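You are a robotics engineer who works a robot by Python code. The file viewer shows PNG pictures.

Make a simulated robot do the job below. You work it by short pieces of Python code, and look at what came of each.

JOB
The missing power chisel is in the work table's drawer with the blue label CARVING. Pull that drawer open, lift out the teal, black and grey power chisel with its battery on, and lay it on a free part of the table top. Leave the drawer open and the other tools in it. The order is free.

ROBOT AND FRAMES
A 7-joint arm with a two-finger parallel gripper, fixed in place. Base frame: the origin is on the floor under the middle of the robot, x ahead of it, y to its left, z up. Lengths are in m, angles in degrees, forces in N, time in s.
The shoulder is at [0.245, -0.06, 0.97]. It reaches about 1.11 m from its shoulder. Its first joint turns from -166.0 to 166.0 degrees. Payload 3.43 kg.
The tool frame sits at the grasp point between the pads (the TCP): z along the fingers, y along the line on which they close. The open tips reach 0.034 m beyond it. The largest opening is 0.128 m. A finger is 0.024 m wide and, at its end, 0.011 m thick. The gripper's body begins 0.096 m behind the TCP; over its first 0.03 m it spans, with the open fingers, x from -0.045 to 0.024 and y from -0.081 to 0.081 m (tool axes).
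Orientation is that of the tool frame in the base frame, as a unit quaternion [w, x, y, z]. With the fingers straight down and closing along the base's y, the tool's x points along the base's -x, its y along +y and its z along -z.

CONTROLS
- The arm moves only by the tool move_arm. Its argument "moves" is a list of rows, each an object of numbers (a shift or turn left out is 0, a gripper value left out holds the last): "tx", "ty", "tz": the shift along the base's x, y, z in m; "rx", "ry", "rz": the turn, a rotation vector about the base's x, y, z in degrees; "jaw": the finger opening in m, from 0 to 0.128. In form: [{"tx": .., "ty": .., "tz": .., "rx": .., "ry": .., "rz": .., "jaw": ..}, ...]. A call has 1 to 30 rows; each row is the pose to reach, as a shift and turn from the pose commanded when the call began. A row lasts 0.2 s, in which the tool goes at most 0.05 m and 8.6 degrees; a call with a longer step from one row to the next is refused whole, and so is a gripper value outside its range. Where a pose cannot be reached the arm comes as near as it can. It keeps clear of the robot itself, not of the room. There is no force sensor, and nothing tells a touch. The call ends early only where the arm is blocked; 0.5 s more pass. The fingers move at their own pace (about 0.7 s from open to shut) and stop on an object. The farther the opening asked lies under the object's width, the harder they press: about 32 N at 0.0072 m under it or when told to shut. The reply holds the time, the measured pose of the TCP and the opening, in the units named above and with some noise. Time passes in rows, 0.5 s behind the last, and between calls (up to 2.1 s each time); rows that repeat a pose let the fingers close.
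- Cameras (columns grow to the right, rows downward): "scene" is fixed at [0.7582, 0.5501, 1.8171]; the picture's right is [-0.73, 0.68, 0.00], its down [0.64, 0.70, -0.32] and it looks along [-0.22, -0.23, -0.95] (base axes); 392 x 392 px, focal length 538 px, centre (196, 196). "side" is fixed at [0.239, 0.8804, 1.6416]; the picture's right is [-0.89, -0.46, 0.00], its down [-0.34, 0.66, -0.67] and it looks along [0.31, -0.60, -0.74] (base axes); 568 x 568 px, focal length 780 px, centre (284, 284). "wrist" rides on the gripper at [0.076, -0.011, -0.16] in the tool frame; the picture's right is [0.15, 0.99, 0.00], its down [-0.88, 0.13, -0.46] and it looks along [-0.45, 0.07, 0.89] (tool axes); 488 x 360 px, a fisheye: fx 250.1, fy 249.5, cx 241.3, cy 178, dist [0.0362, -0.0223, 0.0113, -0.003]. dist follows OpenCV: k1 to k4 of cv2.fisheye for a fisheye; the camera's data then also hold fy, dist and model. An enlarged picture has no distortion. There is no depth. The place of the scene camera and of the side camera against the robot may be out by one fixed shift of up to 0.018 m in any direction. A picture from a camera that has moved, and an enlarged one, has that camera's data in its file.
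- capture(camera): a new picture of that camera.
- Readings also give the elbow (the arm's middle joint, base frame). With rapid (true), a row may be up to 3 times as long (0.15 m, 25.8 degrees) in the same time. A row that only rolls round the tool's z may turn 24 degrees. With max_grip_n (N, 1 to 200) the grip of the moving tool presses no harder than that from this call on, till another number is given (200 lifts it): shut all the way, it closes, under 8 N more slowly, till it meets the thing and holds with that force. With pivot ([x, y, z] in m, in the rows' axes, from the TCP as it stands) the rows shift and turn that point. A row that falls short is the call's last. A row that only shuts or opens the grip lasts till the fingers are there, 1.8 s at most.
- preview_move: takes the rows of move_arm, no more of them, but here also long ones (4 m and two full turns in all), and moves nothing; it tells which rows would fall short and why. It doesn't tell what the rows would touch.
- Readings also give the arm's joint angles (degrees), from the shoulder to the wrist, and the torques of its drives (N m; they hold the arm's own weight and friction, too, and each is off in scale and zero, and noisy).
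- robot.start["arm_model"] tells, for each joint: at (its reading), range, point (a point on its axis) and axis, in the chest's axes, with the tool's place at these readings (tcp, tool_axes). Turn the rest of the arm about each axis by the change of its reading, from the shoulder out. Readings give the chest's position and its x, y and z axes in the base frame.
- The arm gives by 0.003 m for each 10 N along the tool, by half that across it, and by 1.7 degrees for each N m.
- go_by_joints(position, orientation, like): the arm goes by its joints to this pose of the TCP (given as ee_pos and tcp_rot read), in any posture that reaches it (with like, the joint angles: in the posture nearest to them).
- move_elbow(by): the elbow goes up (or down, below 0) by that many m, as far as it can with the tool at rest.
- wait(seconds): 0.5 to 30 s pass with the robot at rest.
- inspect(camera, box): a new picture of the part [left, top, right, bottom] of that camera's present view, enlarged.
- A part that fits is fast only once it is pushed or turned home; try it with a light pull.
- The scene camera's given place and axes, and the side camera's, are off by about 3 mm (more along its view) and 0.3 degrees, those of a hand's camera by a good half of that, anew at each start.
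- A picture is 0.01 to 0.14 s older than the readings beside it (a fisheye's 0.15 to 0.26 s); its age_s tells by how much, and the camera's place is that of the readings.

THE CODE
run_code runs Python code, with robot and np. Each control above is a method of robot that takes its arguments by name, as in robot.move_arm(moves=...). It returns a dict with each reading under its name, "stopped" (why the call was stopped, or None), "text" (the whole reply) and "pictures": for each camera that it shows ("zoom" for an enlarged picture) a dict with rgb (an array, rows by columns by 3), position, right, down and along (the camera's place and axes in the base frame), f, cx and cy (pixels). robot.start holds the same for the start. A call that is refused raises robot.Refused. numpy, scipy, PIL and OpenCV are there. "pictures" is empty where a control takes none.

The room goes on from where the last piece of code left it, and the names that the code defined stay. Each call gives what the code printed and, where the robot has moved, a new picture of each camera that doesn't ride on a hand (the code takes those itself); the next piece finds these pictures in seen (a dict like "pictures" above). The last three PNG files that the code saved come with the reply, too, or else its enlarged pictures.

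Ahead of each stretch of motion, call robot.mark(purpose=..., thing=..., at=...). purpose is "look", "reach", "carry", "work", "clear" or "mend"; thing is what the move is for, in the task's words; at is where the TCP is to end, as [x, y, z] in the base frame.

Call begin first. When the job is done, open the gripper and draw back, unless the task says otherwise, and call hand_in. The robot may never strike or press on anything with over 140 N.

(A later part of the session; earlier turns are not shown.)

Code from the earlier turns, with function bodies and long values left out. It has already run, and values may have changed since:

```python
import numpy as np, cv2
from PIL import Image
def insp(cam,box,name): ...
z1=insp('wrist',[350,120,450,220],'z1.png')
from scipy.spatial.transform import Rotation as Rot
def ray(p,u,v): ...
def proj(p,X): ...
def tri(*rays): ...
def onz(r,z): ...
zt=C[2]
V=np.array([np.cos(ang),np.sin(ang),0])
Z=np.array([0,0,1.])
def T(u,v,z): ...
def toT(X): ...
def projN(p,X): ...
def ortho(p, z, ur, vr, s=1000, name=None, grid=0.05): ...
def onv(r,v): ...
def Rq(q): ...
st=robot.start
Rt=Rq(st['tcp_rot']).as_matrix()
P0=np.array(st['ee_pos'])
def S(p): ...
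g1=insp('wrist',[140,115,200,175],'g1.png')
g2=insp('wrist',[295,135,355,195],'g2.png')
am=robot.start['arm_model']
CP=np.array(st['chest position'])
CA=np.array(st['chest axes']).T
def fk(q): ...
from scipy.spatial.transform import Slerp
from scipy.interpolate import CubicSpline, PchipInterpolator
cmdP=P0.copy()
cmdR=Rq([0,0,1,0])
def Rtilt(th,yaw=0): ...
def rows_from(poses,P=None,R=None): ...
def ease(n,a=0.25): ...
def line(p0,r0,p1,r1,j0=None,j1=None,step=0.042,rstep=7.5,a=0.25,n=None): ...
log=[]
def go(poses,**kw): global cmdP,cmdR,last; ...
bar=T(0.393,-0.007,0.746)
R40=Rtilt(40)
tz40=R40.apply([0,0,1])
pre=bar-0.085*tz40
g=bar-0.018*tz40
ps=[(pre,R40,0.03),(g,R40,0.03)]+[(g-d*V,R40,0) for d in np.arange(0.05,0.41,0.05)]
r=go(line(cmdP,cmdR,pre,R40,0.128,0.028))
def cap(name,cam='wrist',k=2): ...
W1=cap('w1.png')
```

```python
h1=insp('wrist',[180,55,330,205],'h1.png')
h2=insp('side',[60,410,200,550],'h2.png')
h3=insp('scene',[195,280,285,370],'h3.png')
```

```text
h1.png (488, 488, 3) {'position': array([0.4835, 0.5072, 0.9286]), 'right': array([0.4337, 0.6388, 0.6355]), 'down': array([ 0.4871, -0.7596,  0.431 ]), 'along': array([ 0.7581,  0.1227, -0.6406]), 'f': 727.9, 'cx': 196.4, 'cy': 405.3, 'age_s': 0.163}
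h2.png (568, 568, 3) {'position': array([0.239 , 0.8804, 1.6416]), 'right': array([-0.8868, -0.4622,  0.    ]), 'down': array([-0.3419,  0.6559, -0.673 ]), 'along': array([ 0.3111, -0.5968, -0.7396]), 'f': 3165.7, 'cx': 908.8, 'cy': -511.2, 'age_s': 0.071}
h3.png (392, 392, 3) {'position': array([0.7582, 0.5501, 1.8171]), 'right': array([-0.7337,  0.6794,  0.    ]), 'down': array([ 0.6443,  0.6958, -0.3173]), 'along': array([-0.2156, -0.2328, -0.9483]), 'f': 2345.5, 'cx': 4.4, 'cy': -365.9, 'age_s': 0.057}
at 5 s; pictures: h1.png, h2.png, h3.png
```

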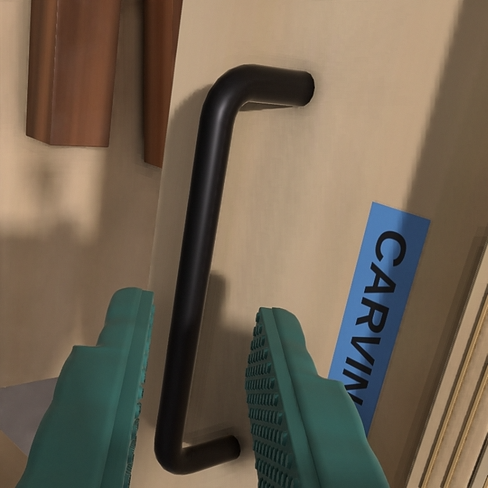

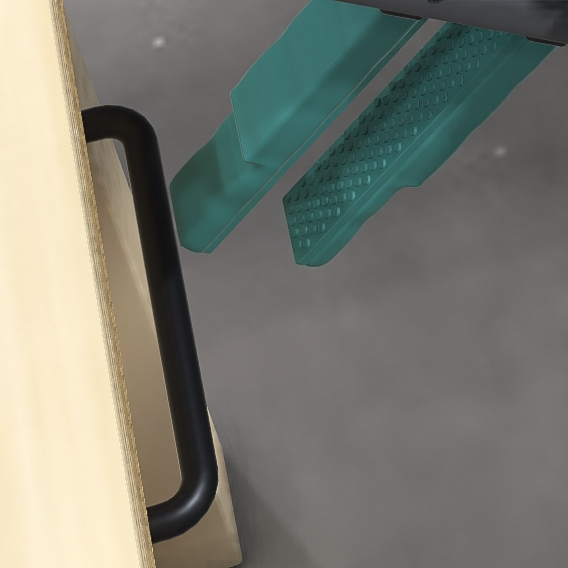

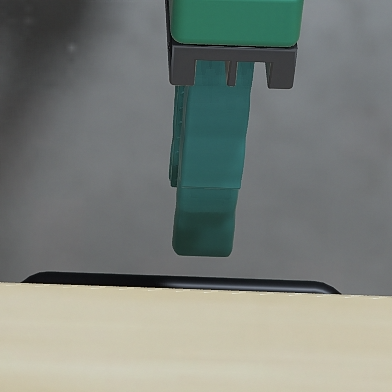

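```python
def WC(p,R):
    q=dict(p); q['position']=p['position']+R.apply([0,-0.002,0]); return q
R0=Rq([0,0,1,0])
for f_ in (lambda p,R:p, WC):
    A=f_(z1,R0);B=f_(h1,R40)
    for n,a,b in [('foot+',(295,207),(311,90)),('foot-',(114,304),(237,447)),('lab',(297,249),(372,202)),('c+',(281,173),(222,80)),('c-',(97,270),(163,462))]:
        X,e=tri(ray(A,*a),ray(B,*b));print(n,toT(X),e)
    for n,a,b in [('c+',(203,512),(222,80)),('c-',(137,118),(163,462))]:
        X,e=tri(ray(S(h2),*a),ray(B,*b));print('side',n,toT(X),e)
Pm=np.array(last['ee_pos']);Rm=Rq(last['tcp_rot'])
for sy in (-1,1):
    for yy in (0.0139+0.0015,0.0139+0.011):
        for sx in (-1,1):
            X=Pm+Rm.apply([sx*0.012,sy*yy,0.034]); print(sy,yy,sx,proj(S(h2),X),proj(S(h3),X),proj(WC(h1,R40),X))
print(toT(onv(ray(S(h3),180,281),-0.007)), toT(onz(ray(S(h3),180,281),0.746)))
```

```text
foot+ [0.4585 0.0228 0.7539] [0.0009, 0.0009]
foot- [0.3197 0.0238 0.7515] [0.0007, 0.0007]
lab [0.4314 0.0229 0.7903] [0.001, 0.001]
c+ [ 0.4587 -0.0106  0.7502] [0.0013, 0.0013]
c- [ 0.3209 -0.0122  0.7484] [0.0002, 0.0002]
side c+ [ 0.4603 -0.0062  0.741 ] [0.0028, 0.0028]
side c- [ 0.321  -0.0093  0.7439] [0.003, 0.003]
foot+ [0.4584 0.0238 0.7508] [0.0007, 0.0007]
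foot- [0.3187 0.024  0.7492] [0.0003, 0.0003]
lab [0.431  0.0237 0.7877] [0.0012, 0.0012]
c+ [ 0.4586 -0.01    0.7471] [0.0017, 0.0017]
c- [ 0.32   -0.0123  0.7462] [0.0006, 0.0006]
side c+ [ 0.4597 -0.0063  0.7386] [0.0022, 0.0022]
side c- [ 0.3191 -0.009   0.7406] [0.0028, 0.0028]
-1 0.015399999999999999 -1 [288.7851 177.7903] [166.8535 179.1999] [144.9649 367.7975]
-1 0.015399999999999999 1 [302.7515 244.5667] [222.1841 181.2407] [154.6856 289.3833]
-1 0.0249 -1 [314.9558 181.5848] [166.1876 163.5444] [112.4729 363.5028]
-1 0.0249 1 [329.253  248.0078] [221.0814 165.5646] [120.471  284.6131]
1 0.015399999999999999 -1 [201.6833 165.1617] [169.0871 231.7141] [249.0052 381.5491]
1 0.015399999999999999 1 [214.5112 233.109 ] [225.883  233.8247] [264.1688 304.6475]
1 0.0249 -1 [174.0994 161.1624] [169.8001 248.4772] [280.7    385.7385]
1 0.0249 1 [186.5548 229.479 ] [227.0637 250.6101] [297.4996 309.2945]
[ 0.3835 -0.007   0.8424] [ 0.3903 -0.0124  0.746 ]
at 5 s; pictures: none, as the robot has not moved
```

```python
bar=T(0.389,-0.011,0.7475)
off=np.array([-0.0012,-0.0003,0.0015])
g=bar-0.018*tz40-off
robot.mark(purpose='reach',thing='handle of the CARVING drawer',at=[float(x) for x in g])
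ps=line(cmdP,cmdR,g,R40,0.028,0.028,n=4)
ps+=[(g,R40,0.028),(g,R40,0.0)]
r=go(ps)
W2=cap('w2.png')
h4=insp('side',[60,410,200,550],'h4.png')
```

```text
time: 7.0
ee_pos: [0.6475, 0.5584, 0.7621]
tcp_rot: [0.13, 0.358, 0.869, 0.316]
width: 0.0105
joint angles: [-64.7, 41.2, -2.4, 107.8, 10.7, -7.6, 105.7]
joint torques: [-1.65, -32.36, -1.11, -6.69, 0.37, -0.8, 0.17]
elbow: [0.3856, 0.2409, 1.2868]
joints allow a turn about the tool's z of: [70.0, -310.0]
chest position: [0.2591, 0.0001, 0.9664]
chest axes: [[0.9999, 0.0003, -0.0137], [-0.0003, 1.0, -0.0001], [0.0137, 0.0001, 0.9999]]
T [ 0.3899 -0.0223  0.7621] err [-0.0016  0.0005  0.0023] rot err [-0.0165  0.0419 -0.0236] stopped None
h4.png (568, 568, 3) {'position': array([0.239 , 0.8804, 1.6416]), 'right': array([-0.8868, -0.4622,  0.    ]), 'down': array([-0.3419,  0.6559, -0.673 ]), 'along': array([ 0.3111, -0.5968, -0.7396]), 'f': 3165.7, 'cx': 908.8, 'cy': -511.2, 'age_s': 0.058}
at 7 s; pictures: scene, side, w2.png, h4.png
```

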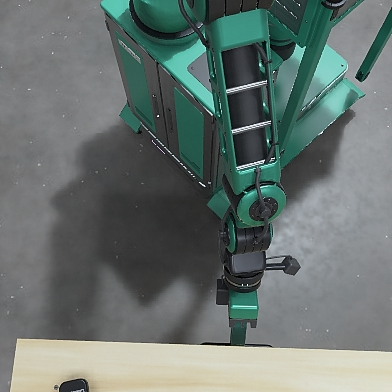

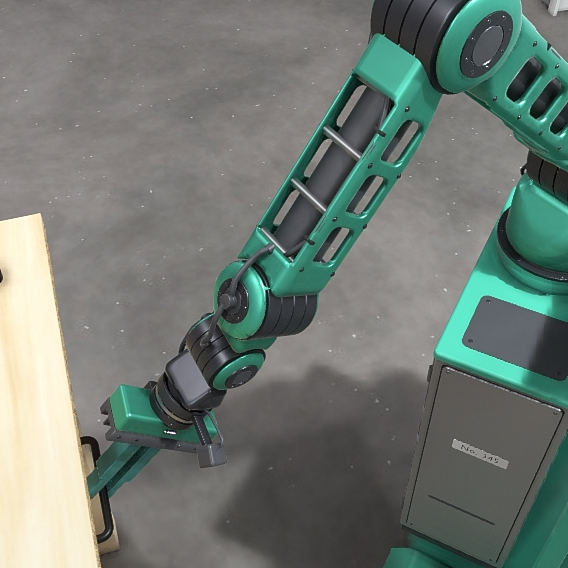

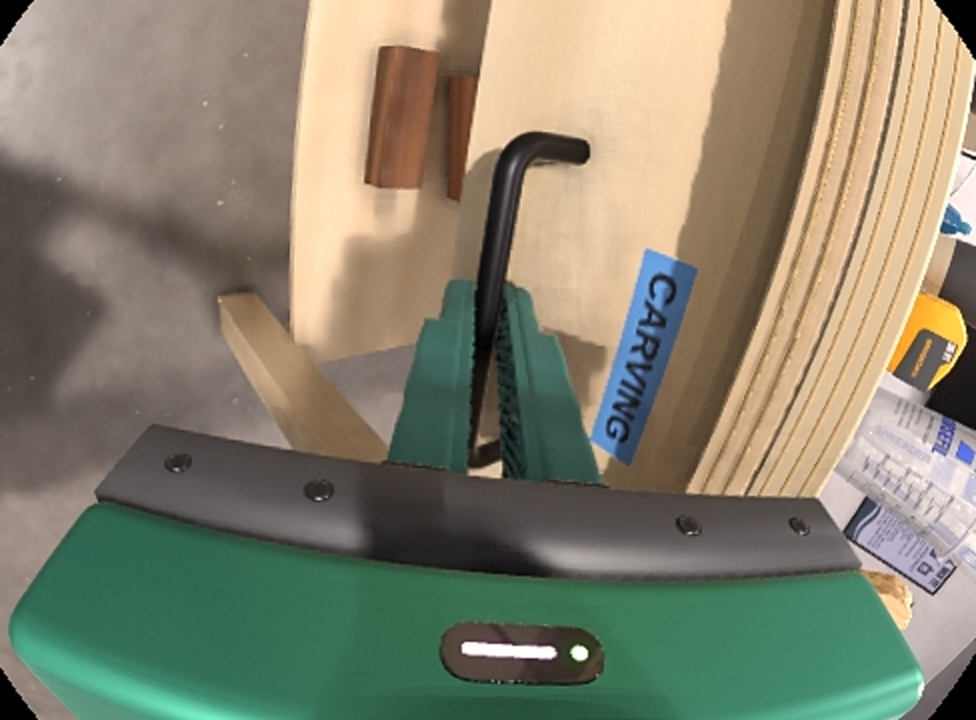

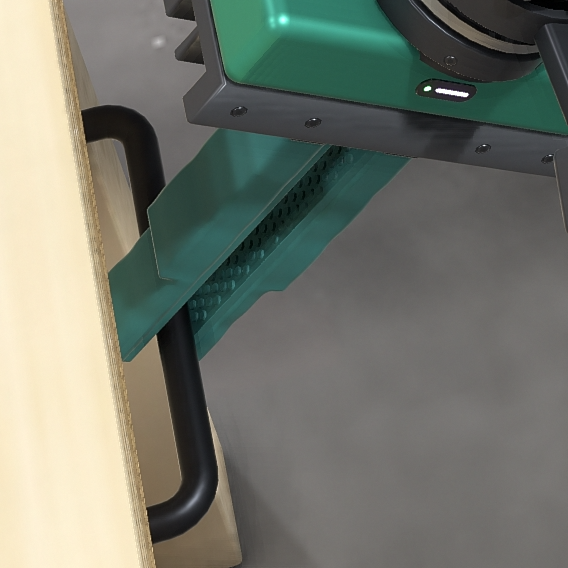

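```python
def pullpose(d):
    th=40-max(0,d-0.02)*78
    R_=Rtilt(th); return (bar-d*V-0.018*R_.apply([0,0,1])-off,R_,0.0)
ps=[pullpose(0.26*s) for s in ease(14,0.3)]
robot.mark(purpose='work',thing='CARVING drawer',at=[float(x) for x in ps[-1][0]])
r=go(ps)
W3=cap('w3.png')
s1=insp('scene',[90,180,392,392],'s1.png')
s2=insp('side',[0,260,320,568],'s2.png')
```

```text
time: 10.3
ee_pos: [0.4664, 0.3773, 0.7661]
tcp_rot: [0.071, 0.372, 0.909, 0.174]
width: 0.0105
joint angles: [-69.2, 23.9, 2.5, 136.3, 11.1, -0.2, 113.9]
joint torques: [-0.21, -19.36, -1.36, -1.17, 0.77, 1.35, 0.16]
elbow: [0.3206, 0.1493, 1.3712]
joints allow a turn about the tool's z of: [60.0, -280.0]
chest position: [0.259, 0.0001, 0.9664]
chest axes: [[0.9999, 0.0002, -0.0136], [-0.0002, 1.0, -0.0001], [0.0136, 0.0001, 0.9999]]
T [ 0.391  -0.2784  0.7661] err [-0.0032  0.0005  0.0033] rot err [ 0.2885 -0.2543  0.2413] stopped None
s1.png (392, 392, 3) {'position': array([0.7582, 0.5501, 1.8171]), 'right': array([-0.7337,  0.6794,  0.    ]), 'down': array([ 0.6443,  0.6958, -0.3173]), 'along': array([-0.2156, -0.2328, -0.9483]), 'f': 699.0, 'cx': 137.6, 'cy': 137.6, 'age_s': 0.082}
s2.png (568, 568, 3) {'position': array([0.239 , 0.8804, 1.6416]), 'right': array([-0.8868, -0.4622,  0.    ]), 'down': array([-0.3419,  0.6559, -0.673 ]), 'along': array([ 0.3111, -0.5968, -0.7396]), 'f': 1385.0, 'cx': 504.1, 'cy': 63.9, 'age_s': 0.096}
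at 10 s; pictures: scene, side, w3.png, s1.png, s2.png
```

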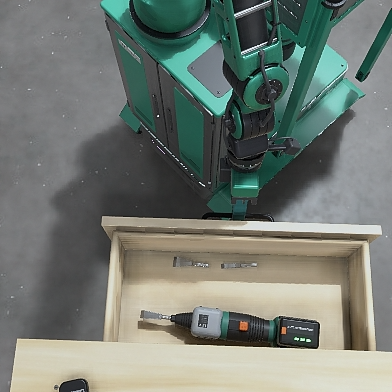

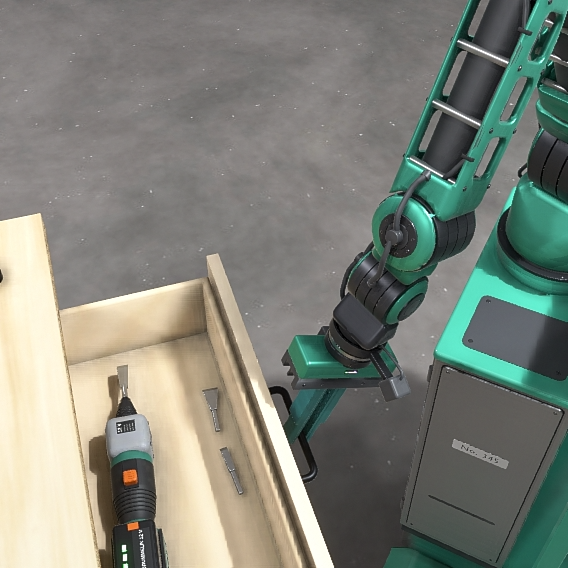

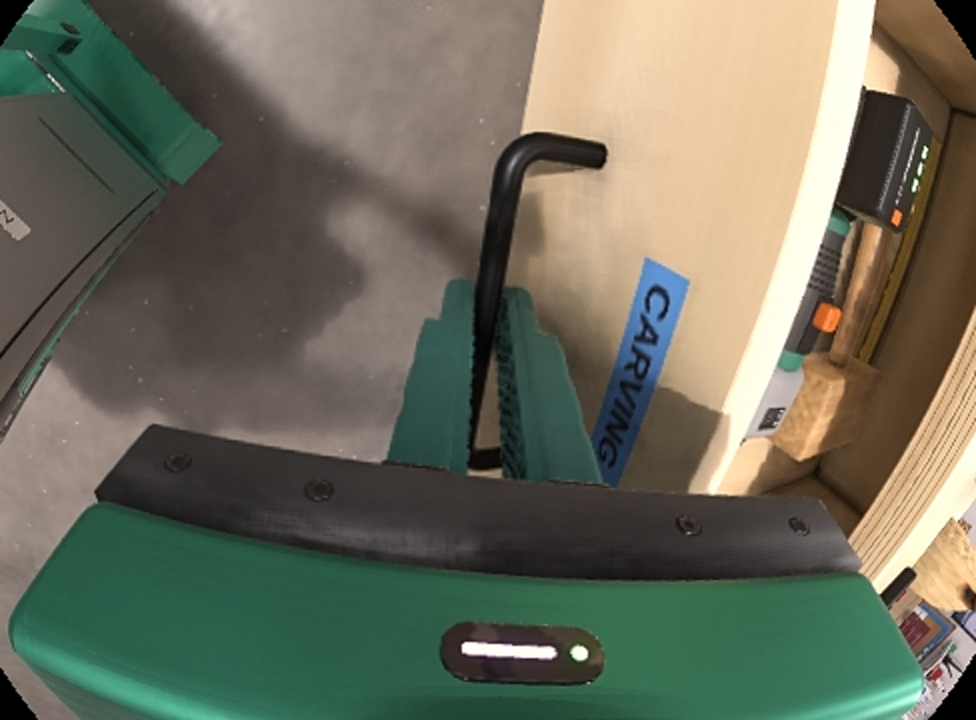

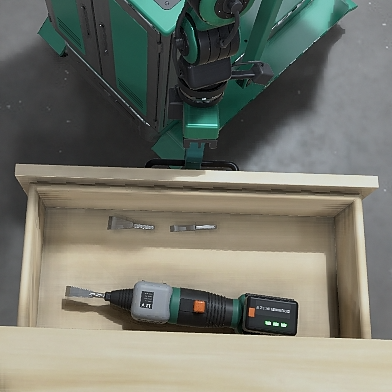

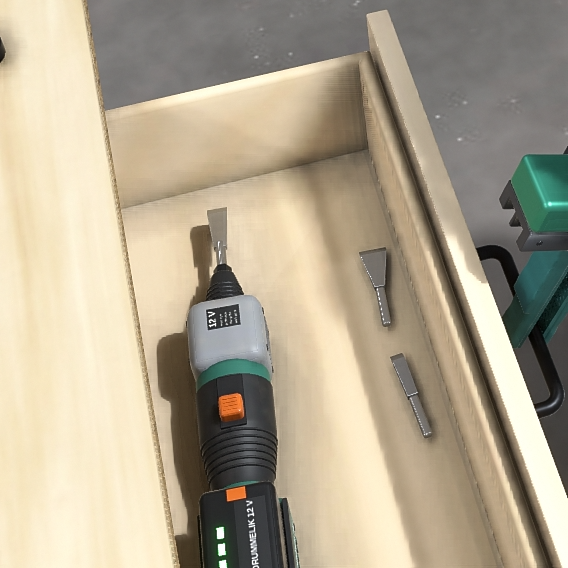

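```python
k1=insp('wrist',[400,10,488,150],'k1.png')
k2=insp('wrist',[350,140,470,280],'k2.png')
k3=insp('scene',[125,240,335,392],'k3.png')
```

```text
k1.png (488, 488, 3) {'position': array([0.3643, 0.3817, 0.9106]), 'right': array([0.5416, 0.7571, 0.3651]), 'down': array([ 0.592 , -0.6519,  0.4738]), 'along': array([ 0.5967, -0.0404, -0.8014]), 'f': 242.1, 'cx': -31.3, 'cy': 518.9, 'age_s': 0.188}
k2.png (488, 488, 3) {'position': array([0.3643, 0.3817, 0.9106]), 'right': array([0.5416, 0.7571, 0.3651]), 'down': array([ 0.592 , -0.6519,  0.4738]), 'along': array([ 0.5967, -0.0404, -0.8014]), 'f': 543.4, 'cx': -252.1, 'cy': 135.6, 'age_s': 0.188}
k3.png (392, 392, 3) {'position': array([0.7582, 0.5501, 1.8171]), 'right': array([-0.7337,  0.6794,  0.    ]), 'down': array([ 0.6443,  0.6958, -0.3173]), 'along': array([-0.2156, -0.2328, -0.9483]), 'f': 1005.2, 'cx': 132.5, 'cy': 26.1, 'age_s': 0.082}
at 10 s; pictures: k1.png, k2.png, k3.png
```

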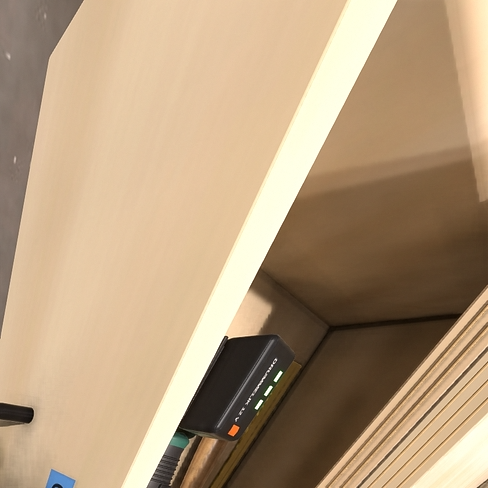

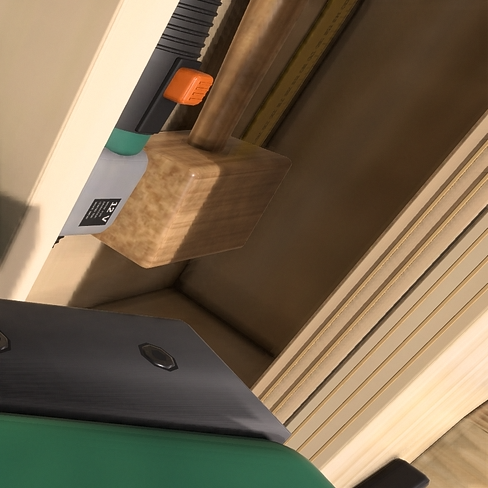

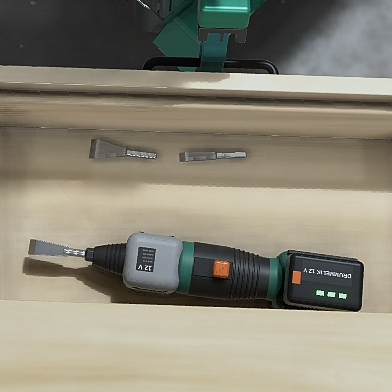

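```python
R21=cmdR
K1=WC(k1,R21);K2=WC(k2,R21)
X,e=tri(ray(S(s1),45,207),ray(S(s2),368,148));print('front floor corner',toT(X),e)
X,e=tri(ray(S(s1),15,164),ray(S(s2),388,11));print('front top corner',toT(X),e)
X,e=tri(ray(S(k3),90,149),ray(S(s2),373,250));print('blade on floor',toT(X),e)
X,e=tri(ray(S(k3),221,269),ray(S(s2),231,405));print('switch',toT(X),e)
X,e=tri(ray(S(k3),221,269),ray(S(s2),231,405),ray(K2,196,87));print('switch',toT(X),e)
X,e=tri(ray(S(k3),297,277),ray(S(s2),236,493),ray(K1,233,430));print('latch',toT(X),e)
X,e=tri(ray(S(k3),147,268),ray(S(s2),223,317),ray(K2,100,212));print('label',toT(X),e)
X,e=tri(ray(S(k3),29,247),ray(S(s2),217,209));print('tip',toT(X),e)
for zf in (0.685,0.69,0.695,0.70):
    print(zf,toT(onz(ray(K1,331,327),zf)),toT(onz(ray(K2,176,287),zf)),toT(onz(ray(K2,255,145),zf)))
```

```text
front floor corner [ 0.1547 -0.2017  0.6963] [0.0004, 0.0004]
front top corner [ 0.1242 -0.2359  0.8269] [0.0003, 0.0003]
blade on floor [ 0.2589 -0.1796  0.6938] [0.0, 0.0]
switch [ 0.4025 -0.0459  0.7607] [0.0002, 0.0002]
switch [ 0.4024 -0.0456  0.7657] [0.0004, 0.0026, 0.0023]
latch [ 0.4764 -0.0384  0.7818] [0.0007, 0.0024, 0.0028]
label [ 0.3244 -0.0493  0.7566] [0.005, 0.0039, 0.0043]
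tip [ 0.2002 -0.0651  0.7221] [0.0004, 0.0004]
0.685 [0.6331 0.294  0.685 ] [0.1248 0.3004 0.685 ] [0.3031 0.2713 0.685 ]
0.69 [0.6294 0.2797 0.69  ] [0.1324 0.286  0.69  ] [0.3068 0.2575 0.69  ]
0.695 [0.6257 0.2654 0.695 ] [0.14   0.2715 0.695 ] [0.3104 0.2437 0.695 ]
0.7 [0.622  0.2512 0.7   ] [0.1476 0.2571 0.7   ] [0.314  0.2299 0.7   ]
at 10 s; pictures: none, as the robot has not moved
```

```python
ps=[pullpose(0.26+0.075*s) for s in ease(7,0.3)]
print(robot.preview_move(moves=rows_from(ps))['text'])
robot.mark(purpose='work',thing='CARVING drawer',at=[float(x) for x in ps[-1][0]])
r=go(ps)
W4=cap('w4.png')
s3=insp('scene',[125,200,335,392],'s3.png')
s4=insp('side',[80,340,308,568],'s4.png')
```

```text
every row is in reach
time: 11.9
ee_pos: [0.4155, 0.3265, 0.7677]
tcp_rot: [0.05, 0.375, 0.917, 0.128]
width: 0.0105
joint angles: [-70.1, 19.6, 4.7, 142.7, 9.7, 3.6, 117.0]
joint torques: [0.41, -15.47, -2.7, 0.28, 1.6, 1.5, 0.28]
elbow: [0.3057, 0.1216, 1.3831]
joints allow a turn about the tool's z of: [50.0, -280.0]
chest position: [0.2589, 0.0001, 0.9664]
chest axes: [[0.9999, 0.0002, -0.0135], [-0.0002, 1.0, -0.0001], [0.0135, 0.0001, 0.9999]]
T [ 0.3914 -0.3503  0.7677] err [-0.0026  0.0017  0.0043] rot err [ 0.4307 -0.0788  0.2999] stopped None
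s3.png (392, 392, 3) {'position': array([0.7582, 0.5501, 1.8171]), 'right': array([-0.7337,  0.6794,  0.    ]), 'down': array([ 0.6443,  0.6958, -0.3173]), 'along': array([-0.2156, -0.2328, -0.9483]), 'f': 1005.2, 'cx': 132.5, 'cy': 26.1, 'age_s': 0.059}
s4.png (568, 568, 3) {'position': array([0.239 , 0.8804, 1.6416]), 'right': array([-0.8868, -0.4622,  0.    ]), 'down': array([-0.3419,  0.6559, -0.673 ]), 'along': array([ 0.3111, -0.5968, -0.7396]), 'f': 1943.9, 'cx': 508.2, 'cy': -139.5, 'age_s': 0.073}
at 12 s; pictures: scene, side, w4.png, s3.png, s4.png
```

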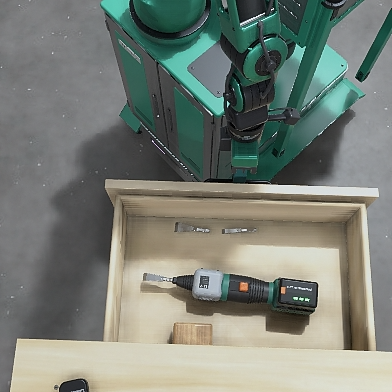

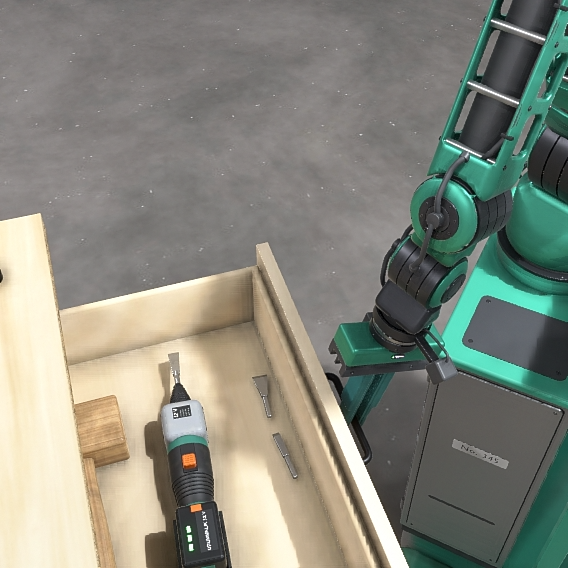

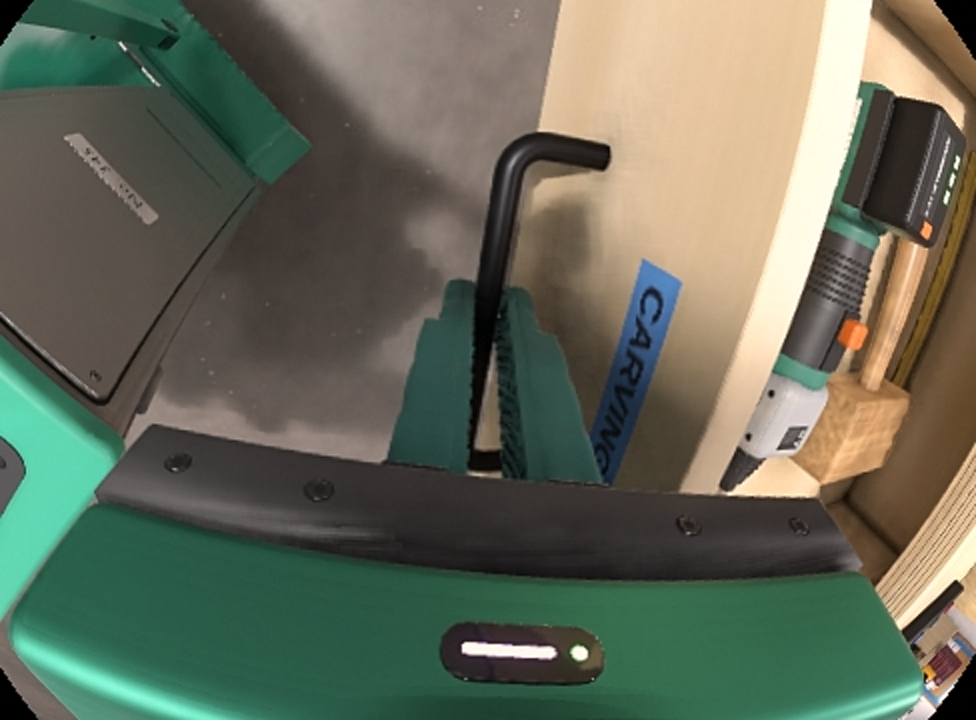

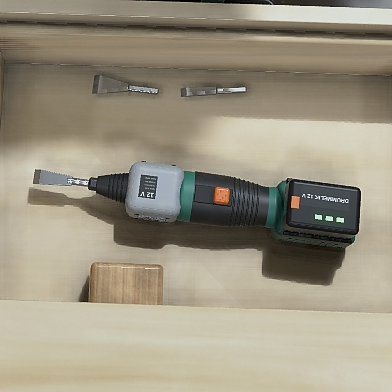

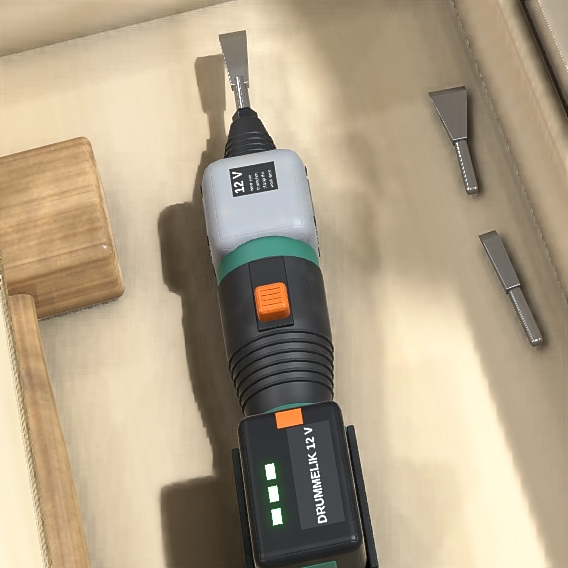

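```python
m1=insp('scene',[135,245,235,325],'m1.png')
m2=insp('scene',[225,250,325,330],'m2.png')
m3=insp('wrist',[350,30,488,260],'m3.png')
```

```text
m1.png (392, 392, 3) {'position': array([0.7582, 0.5501, 1.8171]), 'right': array([-0.7337,  0.6794,  0.    ]), 'down': array([ 0.6443,  0.6958, -0.3173]), 'along': array([-0.2156, -0.2328, -0.9483]), 'f': 2110.9, 'cx': 239.1, 'cy': -152.9, 'age_s': 0.059}
m2.png (392, 392, 3) {'position': array([0.7582, 0.5501, 1.8171]), 'right': array([-0.7337,  0.6794,  0.    ]), 'down': array([ 0.6443,  0.6958, -0.3173]), 'along': array([-0.2156, -0.2328, -0.9483]), 'f': 2110.9, 'cx': -113.7, 'cy': -172.5, 'age_s': 0.059}
m3.png (488, 488, 3) {'position': array([0.3242, 0.3408, 0.9189]), 'right': array([0.5642, 0.7812, 0.2671]), 'down': array([ 0.6303, -0.6165,  0.4719]), 'along': array([ 0.5334, -0.0979, -0.8403]), 'f': 183.8, 'cx': 93.6, 'cy': 394.0, 'age_s': 0.165}
at 12 s; pictures: m1.png, m2.png, m3.png
```

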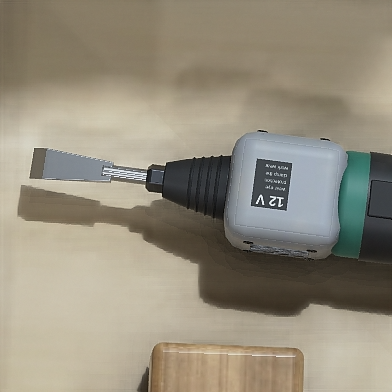

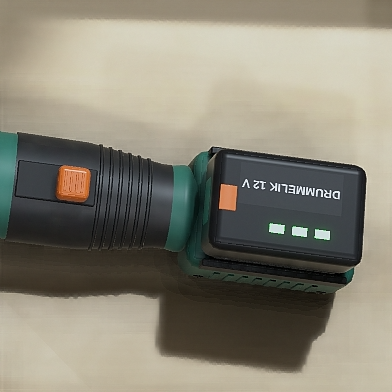

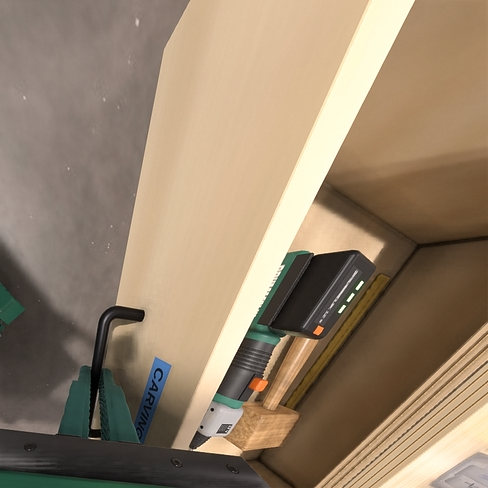

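```python
W4c=WC(W4,cmdR)
def tt(n,*rs):
    X,e=tri(*rs);print(n,toT(X),e);return X
sw=tt('switch',ray(S(m2),73,183),ray(S(s4),272,298))
tt('switch3',ray(S(m2),73,183),ray(S(s4),272,298),ray(W4c,858/2,335/2))
la=tt('latch',ray(S(m2),228,197),ray(S(s4),289,418))
tt('latch3',ray(S(m2),228,197),ray(S(s4),289,418),ray(W4c,926/2,231/2))
lb=tt('label',ray(S(m1),273,185),ray(S(s4),252,179))
tt('label3',ray(S(m1),273,185),ray(S(s4),252,179),ray(W4c,793/2,440/2))
tp=tt('tip',ray(S(m1),32,163),ray(S(s4),232,32))
tt('collet',ray(S(m1),147,178),ray(S(s4),243,108))
tt('led3',ray(S(m2),322,235),ray(S(s4),277,517))
tt('led1',ray(S(m2),277,228),ray(S(s4),271,471))
tt('mallet corner',ray(S(m1),158,345),ray(S(s4),85,140))
a=ortho(S(m1),0.725,(0.18,0.58),(-0.2,-0.03),2500,grid=0.02)
b=ortho(S(m2),0.725,(0.18,0.58),(-0.2,-0.03),2500,grid=0.02)
c=ortho(S(s4),0.725,(0.18,0.58),(-0.2,-0.03),2500,grid=0.02)
ab=np.concatenate([b[:,:520],a[:,520:]],1)
Image.fromarray(np.concatenate([ab,c],0)).save('o2.png')
```

```text
switch [ 0.4024 -0.1213  0.761 ] [0.0002, 0.0002]
switch3 [ 0.4027 -0.1206  0.766 ] [0.0007, 0.0023, 0.0018]
latch [ 0.4772 -0.114   0.7774] [0.0005, 0.0005]
latch3 [ 0.4765 -0.1133  0.7817] [0.0005, 0.0027, 0.0027]
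label [ 0.326  -0.1279  0.7558] [0.0006, 0.0006]
label3 [ 0.3251 -0.1279  0.7592] [0.0008, 0.0029, 0.0035]
tip [ 0.2006 -0.1406  0.7234] [0.0005, 0.0005]
collet [ 0.2611 -0.1341  0.7302] [0.0, 0.0]
led3 [ 0.5228 -0.0973  0.7767] [0.0004, 0.0004]
led1 [ 0.5008 -0.0998  0.7778] [0.0004, 0.0004]
mallet corner [ 0.2718 -0.047   0.7532] [0.0011, 0.0011]
at 12 s; pictures: o2.png
```

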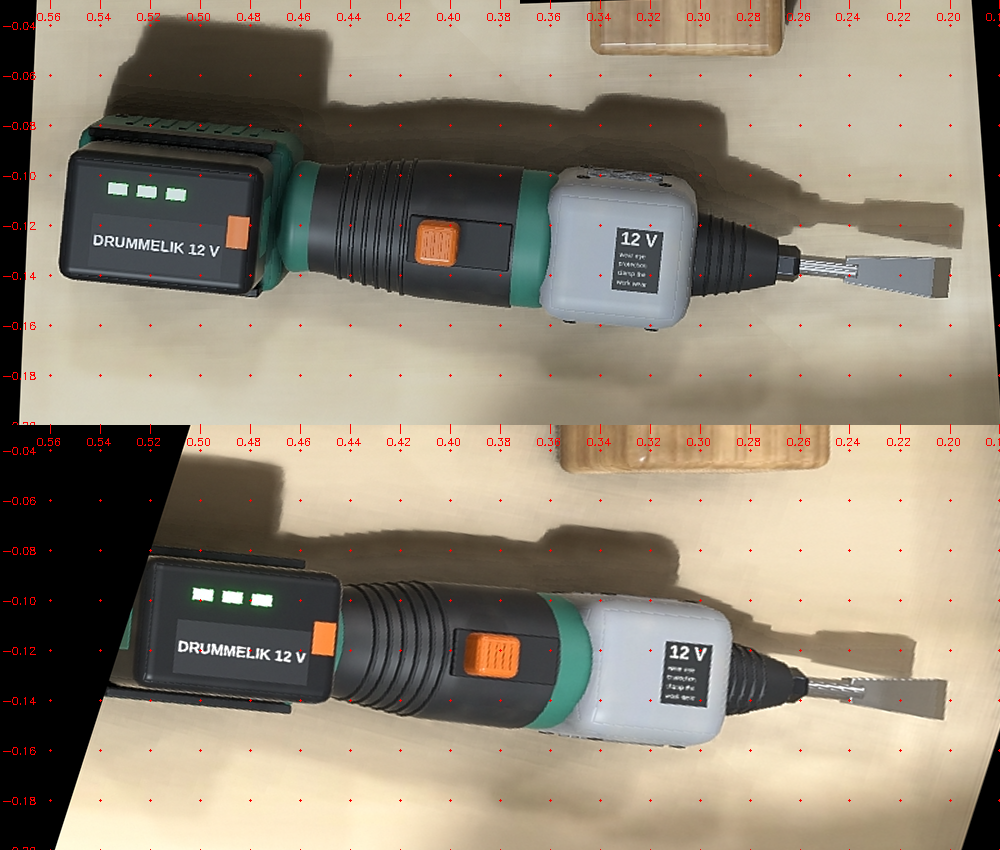

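```python
a=ortho(WC(W1,R40),zt,(-0.05,0.75),(-0.05,0.5),1000)
b=ortho(S(seen['scene']),zt,(-0.05,0.75),(-0.05,0.2),1000)
Image.fromarray(np.concatenate([a,b],0)).save('o3.png')
for th in (0,8,12,15):
    for v in (0.07,0.09,0.11,0.13,0.15):
        R_=Rtilt(th)
        ps=[(T(0.39,-0.35,0.9),cmdR,0.05),(T(0.41,-0.12,0.76),R_,0.05),(T(0.40,-0.12,0.95),R_,0.05),(T(0.36,v,0.95),R_,0.05),(T(0.36,v,0.918),R_,0.05)]
        print(th,v,robot.preview_move(moves=rows_from(ps))['text'][:130])
```

```text
0 0.07 every row is in reach
0 0.09 would fall short: row 4 (row 4: the arm is stretched; short by 0.011 m and 0.0 degrees; no clear posture reaches the last pose fro
0 0.11 would fall short: row 4, 5 (row 4: the arm is stretched; short by 0.032 m and 0.0 degrees; no clear posture reaches the last pose 
0 0.13 would fall short: row 4, 5 (row 4: the arm is stretched; short by 0.053 m and 0.0 degrees; no clear posture reaches the last pose 
0 0.15 would fall short: row 4, 5 (row 4: the arm is stretched; short by 0.073 m and 0.0 degrees; no clear posture reaches the last pose 
8 0.07 every row is in reach
8 0.09 every row is in reach
8 0.11 every row is in reach
8 0.13 would fall short: row 4, 5 (row 4: the arm is stretched; short by 0.016 m and 0.0 degrees; no clear posture reaches the last pose 
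8 0.15 would fall short: row 4, 5 (row 4: the arm is stretched; short by 0.037 m and 0.0 degrees; no clear posture reaches the last pose 
12 0.07 every row is in reach
12 0.09 every row is in reach
12 0.11 every row is in reach
12 0.13 every row is in reach
12 0.15 would fall short: row 4, 5 (row 4: the arm is stretched; short by 0.018 m and 0.0 degrees; no clear posture reaches the last pose 
15 0.07 every row is in reach
15 0.09 every row is in reach
15 0.11 every row is in reach
15 0.13 every row is in reach
15 0.15 would fall short: row 4 (row 4: the arm is stretched; short by 0.004 m and 0.0 degrees; another posture of the arm reaches the las
at 12 s; pictures: scene, side, o3.png
```

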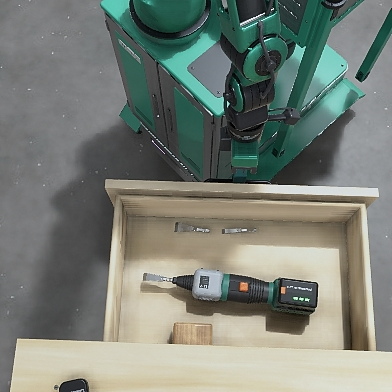

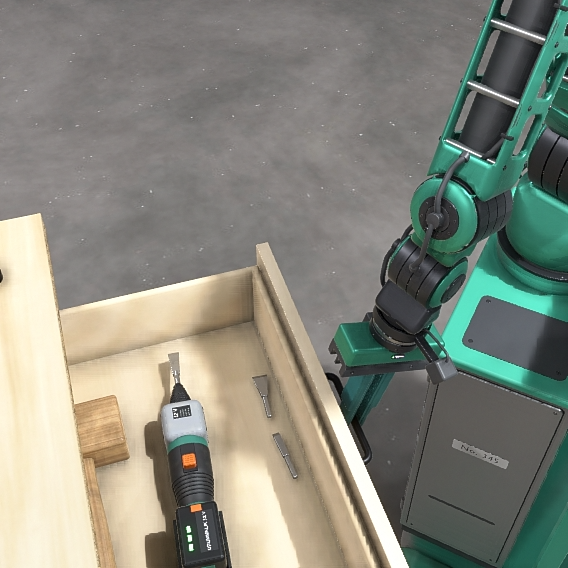

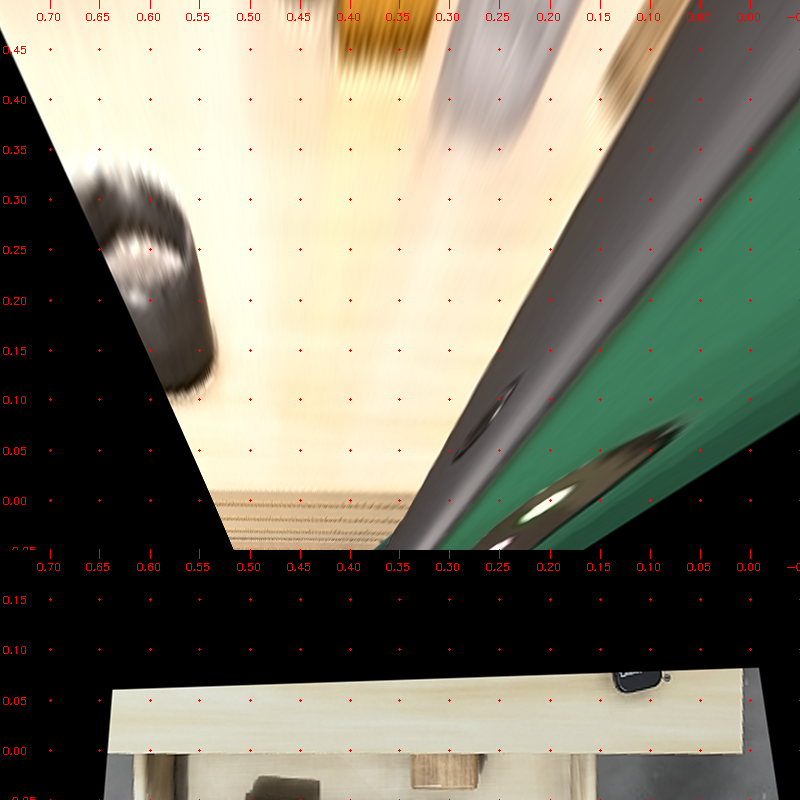

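```python
n1=insp('wrist',[430,240,488,320],'n1.png')
n2=insp('wrist',[420,280,480,350],'n2.png')
N1=WC(n1,cmdR)
im=n1['rgb'].copy()
for u in (0.1,0.15,0.2,0.25,0.3,0.35,0.4):
    for v in (0,0.1,0.2,0.3):
        q=proj(N1,T(u,v,zt)); cv2.circle(im,(int(q[0]),int(q[1])),2,(255,0,0),-1)
        if v==0: cv2.putText(im,str(u),(int(q[0])-35,int(q[1])),0,0.4,(255,0,0),1)
Image.fromarray(cv2.resize(im,None,fx=2,fy=2)).save('n1g.png')
```

```text
n1.png (488, 488, 3) {'position': array([0.3242, 0.3408, 0.9189]), 'right': array([0.5642, 0.7812, 0.2671]), 'down': array([ 0.6303, -0.6165,  0.4719]), 'along': array([ 0.5334, -0.0979, -0.8403]), 'f': 605.6, 'cx': -571.4, 'cy': -155.8, 'age_s': 0.165}
n2.png (488, 488, 3) {'position': array([0.3242, 0.3408, 0.9189]), 'right': array([0.5642, 0.7812, 0.2671]), 'down': array([ 0.6303, -0.6165,  0.4719]), 'along': array([ 0.5334, -0.0979, -0.8403]), 'f': 300.6, 'cx': -157.0, 'cy': -157.0, 'age_s': 0.165}
at 12 s; pictures: n1.png, n2.png, n1g.png
```

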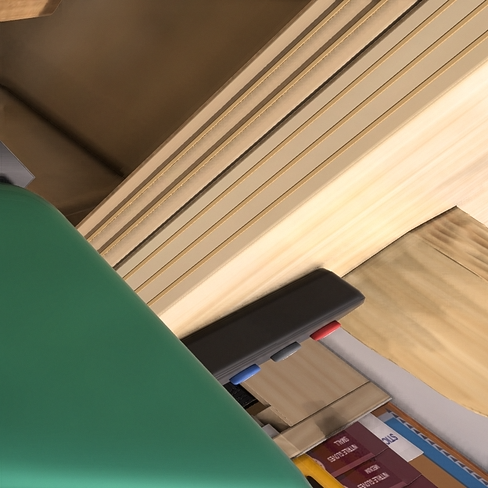

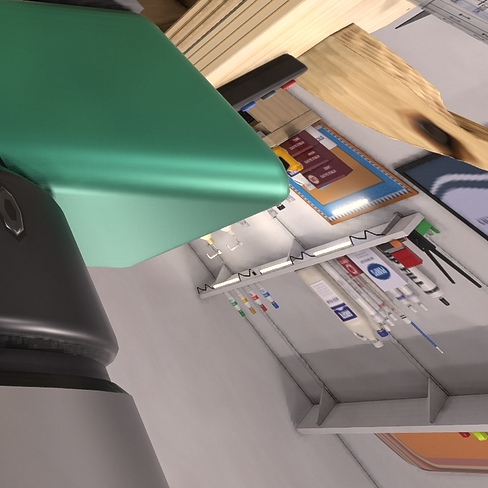

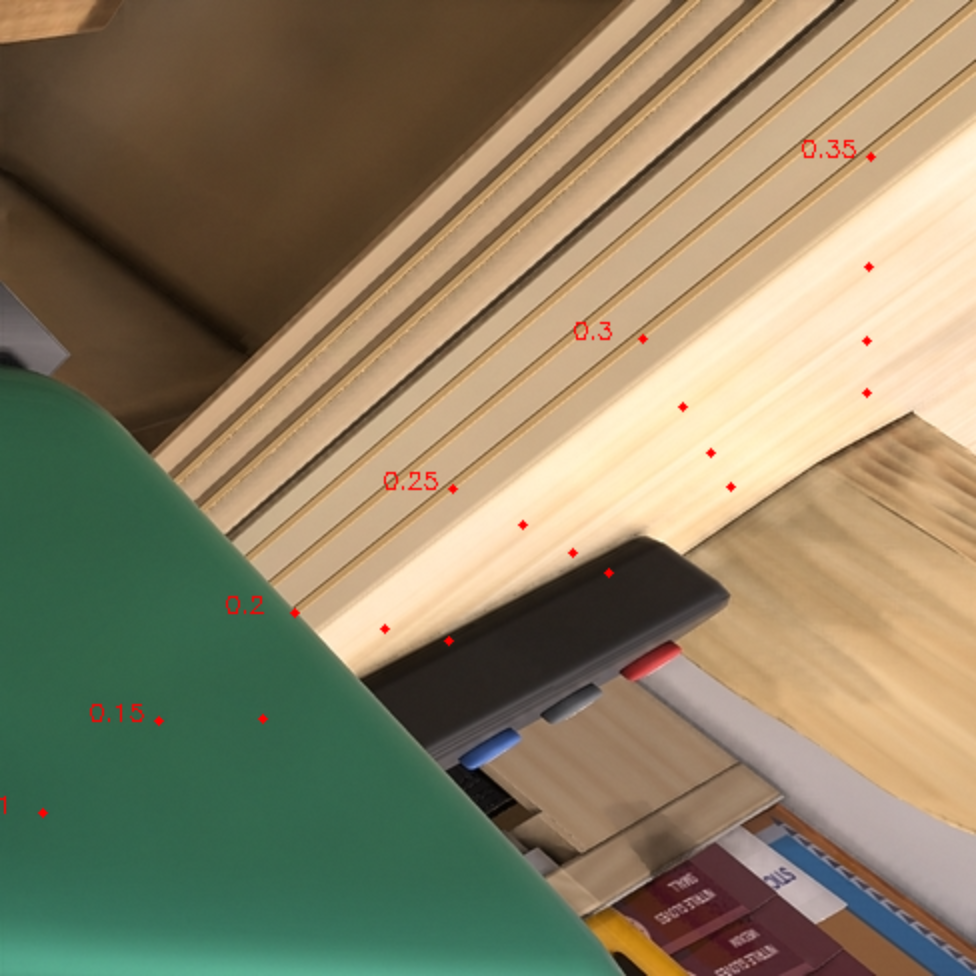

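```python
Rg=Rtilt(10,-5.5); tzg=Rg.apply([0,0,1])
ax=T(0.412,-0.1203,0.731)
off=np.array([-0.002,0.0005,0.0025])
gr=ax-0.017*tzg-off
pg=gr-0.062*tzg
def spline(pts,n,a=0.25):
    pts=np.array(pts); s=np.r_[0,np.cumsum(np.linalg.norm(np.diff(pts,axis=0),axis=1))]
    cs=CubicSpline(s,pts,bc_type='natural'); ss=np.linspace(0,s[-1],400); pp=cs(ss)
    L=np.r_[0,np.cumsum(np.linalg.norm(np.diff(pp,axis=0),axis=1))]
    e=ease(n,a)
    return cs(np.interp(e*L[-1],L,ss)),e,L[-1]
t0=toT(cmdP)
pts=[cmdP,T(t0[0],t0[1]-0.010,t0[2]+0.04),T(t0[0]+0.001,t0[1]-0.010,0.865),T(0.396,-0.318,0.905),T(0.404,-0.22,0.905),T(0.412,-0.150,0.86),pg]
pp,e,L=spline(pts,15,0.22);print(L)
sl=Slerp([0,1],Rot.concatenate([cmdR,Rg]))
ps=[(cmdP.copy(),cmdR,0.022)]
for p_,s in zip(pp,e):
    j=0.022+(0.078-0.022)*np.clip((s-0.33)/0.4,0,1)
    ps.append((p_,sl(min(1,s*1.6)),j))
for p_,r_,j in ps:
    print(toT(p_),round(j,3),'far tip',toT(p_+r_.apply([0,j/2+0.0125,0.034]))[1:],'near tip',toT(p_+r_.apply([0,-j/2-0.0125,0.034]))[1:])
print(robot.preview_move(moves=rows_from(ps))['text'])
```

```text
0.40594380195822
[ 0.3884 -0.3497  0.7634] 0.022 far tip [-0.318   0.7368] near tip [-0.3633  0.7243]
[ 0.3884 -0.3511  0.7684] 0.022 far tip [-0.3195  0.7418] near tip [-0.3648  0.7294]
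[ 0.3884 -0.3551  0.7837] 0.022 far tip [-0.3236  0.7569] near tip [-0.369   0.7448]
[ 0.3883 -0.3609  0.8093] 0.022 far tip [-0.3297  0.7822] near tip [-0.3752  0.7705]
[ 0.3884 -0.3642  0.8433] 0.022 far tip [-0.3333  0.8158] near tip [-0.379   0.8047]
[ 0.3905 -0.3539  0.8759] 0.022 far tip [-0.3234  0.848 ] near tip [-0.3692  0.8375]
[ 0.3946 -0.3289  0.8992] 0.028 far tip [-0.2959  0.8715] near tip [-0.3475  0.8604]
[ 0.3981 -0.297   0.9118] 0.04 far tip [-0.2585  0.8849] near tip [-0.3219  0.8721]
[ 0.4007 -0.2625  0.9136] 0.052 far tip [-0.2186  0.8874] near tip [-0.2938  0.8731]
[ 0.4032 -0.2285  0.9075] 0.064 far tip [-0.1791  0.8817] near tip [-0.2661  0.8663]
[ 0.4066 -0.196   0.8961] 0.076 far tip [-0.1407  0.8713] near tip [-0.2395  0.8538]
[ 0.4102 -0.1665  0.8783] 0.078 far tip [-0.1101  0.8538] near tip [-0.2111  0.8359]
[ 0.4123 -0.1455  0.8518] 0.078 far tip [-0.0891  0.8272] near tip [-0.1901  0.8093]
[ 0.4121 -0.1372  0.8269] 0.078 far tip [-0.0808  0.8023] near tip [-0.1818  0.7844]
[ 0.4117 -0.1339  0.8115] 0.078 far tip [-0.0775  0.7869] near tip [-0.1785  0.769 ]
[ 0.4115 -0.1329  0.8063] 0.078 far tip [-0.0765  0.7818] near tip [-0.1775  0.7639]
every row is in reach
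at 12 s; pictures: scene, side
```

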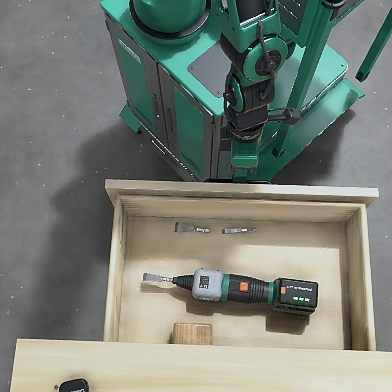

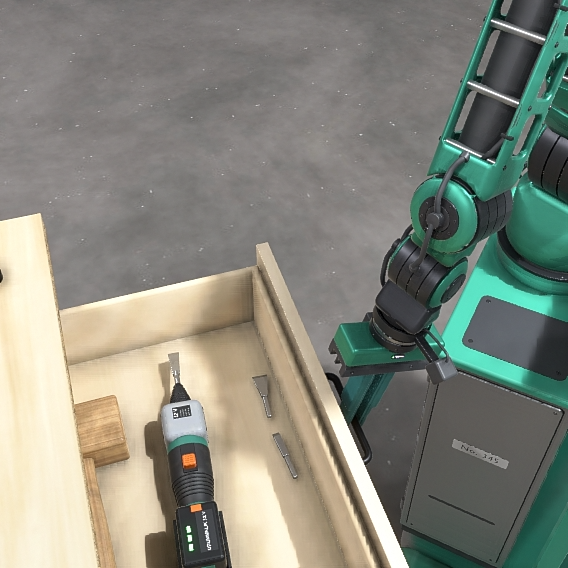

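```python
robot.mark(purpose='clear',thing='handle of the CARVING drawer',at=[float(x) for x in cmdP])
r=go(ps[:1])
robot.mark(purpose='reach',thing='power chisel',at=[float(x) for x in gr])
r=go(ps[1:])
W5=cap('w5.png')
q1=insp('wrist',[160,40,340,240],'q1.png')
q2=insp('side',[80,340,308,568],'q2.png')
```

```text
time: 13.3
ee_pos: [0.4155, 0.3249, 0.7664]
tcp_rot: [0.049, 0.378, 0.916, 0.123]
width: 0.0218
joint angles: [-69.9, 19.8, 4.7, 142.6, 9.5, 3.9, 117.0]
joint torques: [-1.13, -18.84, -0.27, -3.83, 0.34, -0.22, 0.12]
elbow: [0.3078, 0.1208, 1.3847]
joints allow a turn about the tool's z of: [50.0, -280.0]
chest position: [0.259, -0.0, 0.9664]
chest axes: [[0.9999, 0.0001, -0.0136], [-0.0001, 1.0, 0.0], [0.0136, 0.0, 0.9999]]
T [ 0.3903 -0.3514  0.7664] err [-0.0026  0.0001  0.003 ] rot err [-0.0192  0.2792 -0.0733] stopped None
time: 16.8
ee_pos: [0.5512, 0.4956, 0.8085]
tcp_rot: [0.038, 0.424, 0.902, 0.076]
width: 0.0779
joint angles: [-64.3, 33.0, 0.8, 103.9, 6.5, 33.9, 111.2]
joint torques: [-1.3, -30.56, -0.53, -7.22, 0.14, -0.22, 0.04]
elbow: [0.3674, 0.198, 1.3321]
joints allow a turn about the tool's z of: [70.0, -300.0]
chest position: [0.2591, -0.0, 0.9664]
chest axes: [[0.9999, 0.0001, -0.0137], [-0.0001, 1.0, 0.0], [0.0137, 0.0, 0.9999]]
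T [ 0.4141 -0.1347  0.8085] err [-0.003   0.0005  0.0022] rot err [-0.345   0.0477 -0.1238] stopped None
q1.png (488, 488, 3) {'position': array([0.4743, 0.5305, 0.9648]), 'right': array([0.6584, 0.7338, 0.1673]), 'down': array([ 0.5995, -0.6457,  0.4729]), 'along': array([ 0.455 , -0.2111, -0.8651]), 'f': 535.1, 'cx': 220.1, 'cy': 345.5, 'age_s': 0.181}
q2.png (568, 568, 3) {'position': array([0.239 , 0.8804, 1.6416]), 'right': array([-0.8868, -0.4622,  0.    ]), 'down': array([-0.3419,  0.6559, -0.673 ]), 'along': array([ 0.3111, -0.5968, -0.7396]), 'f': 1943.9, 'cx': 508.2, 'cy': -139.5, 'age_s': 0.089}
at 17 s; pictures: scene, side, w5.png, q1.png, q2.png
```

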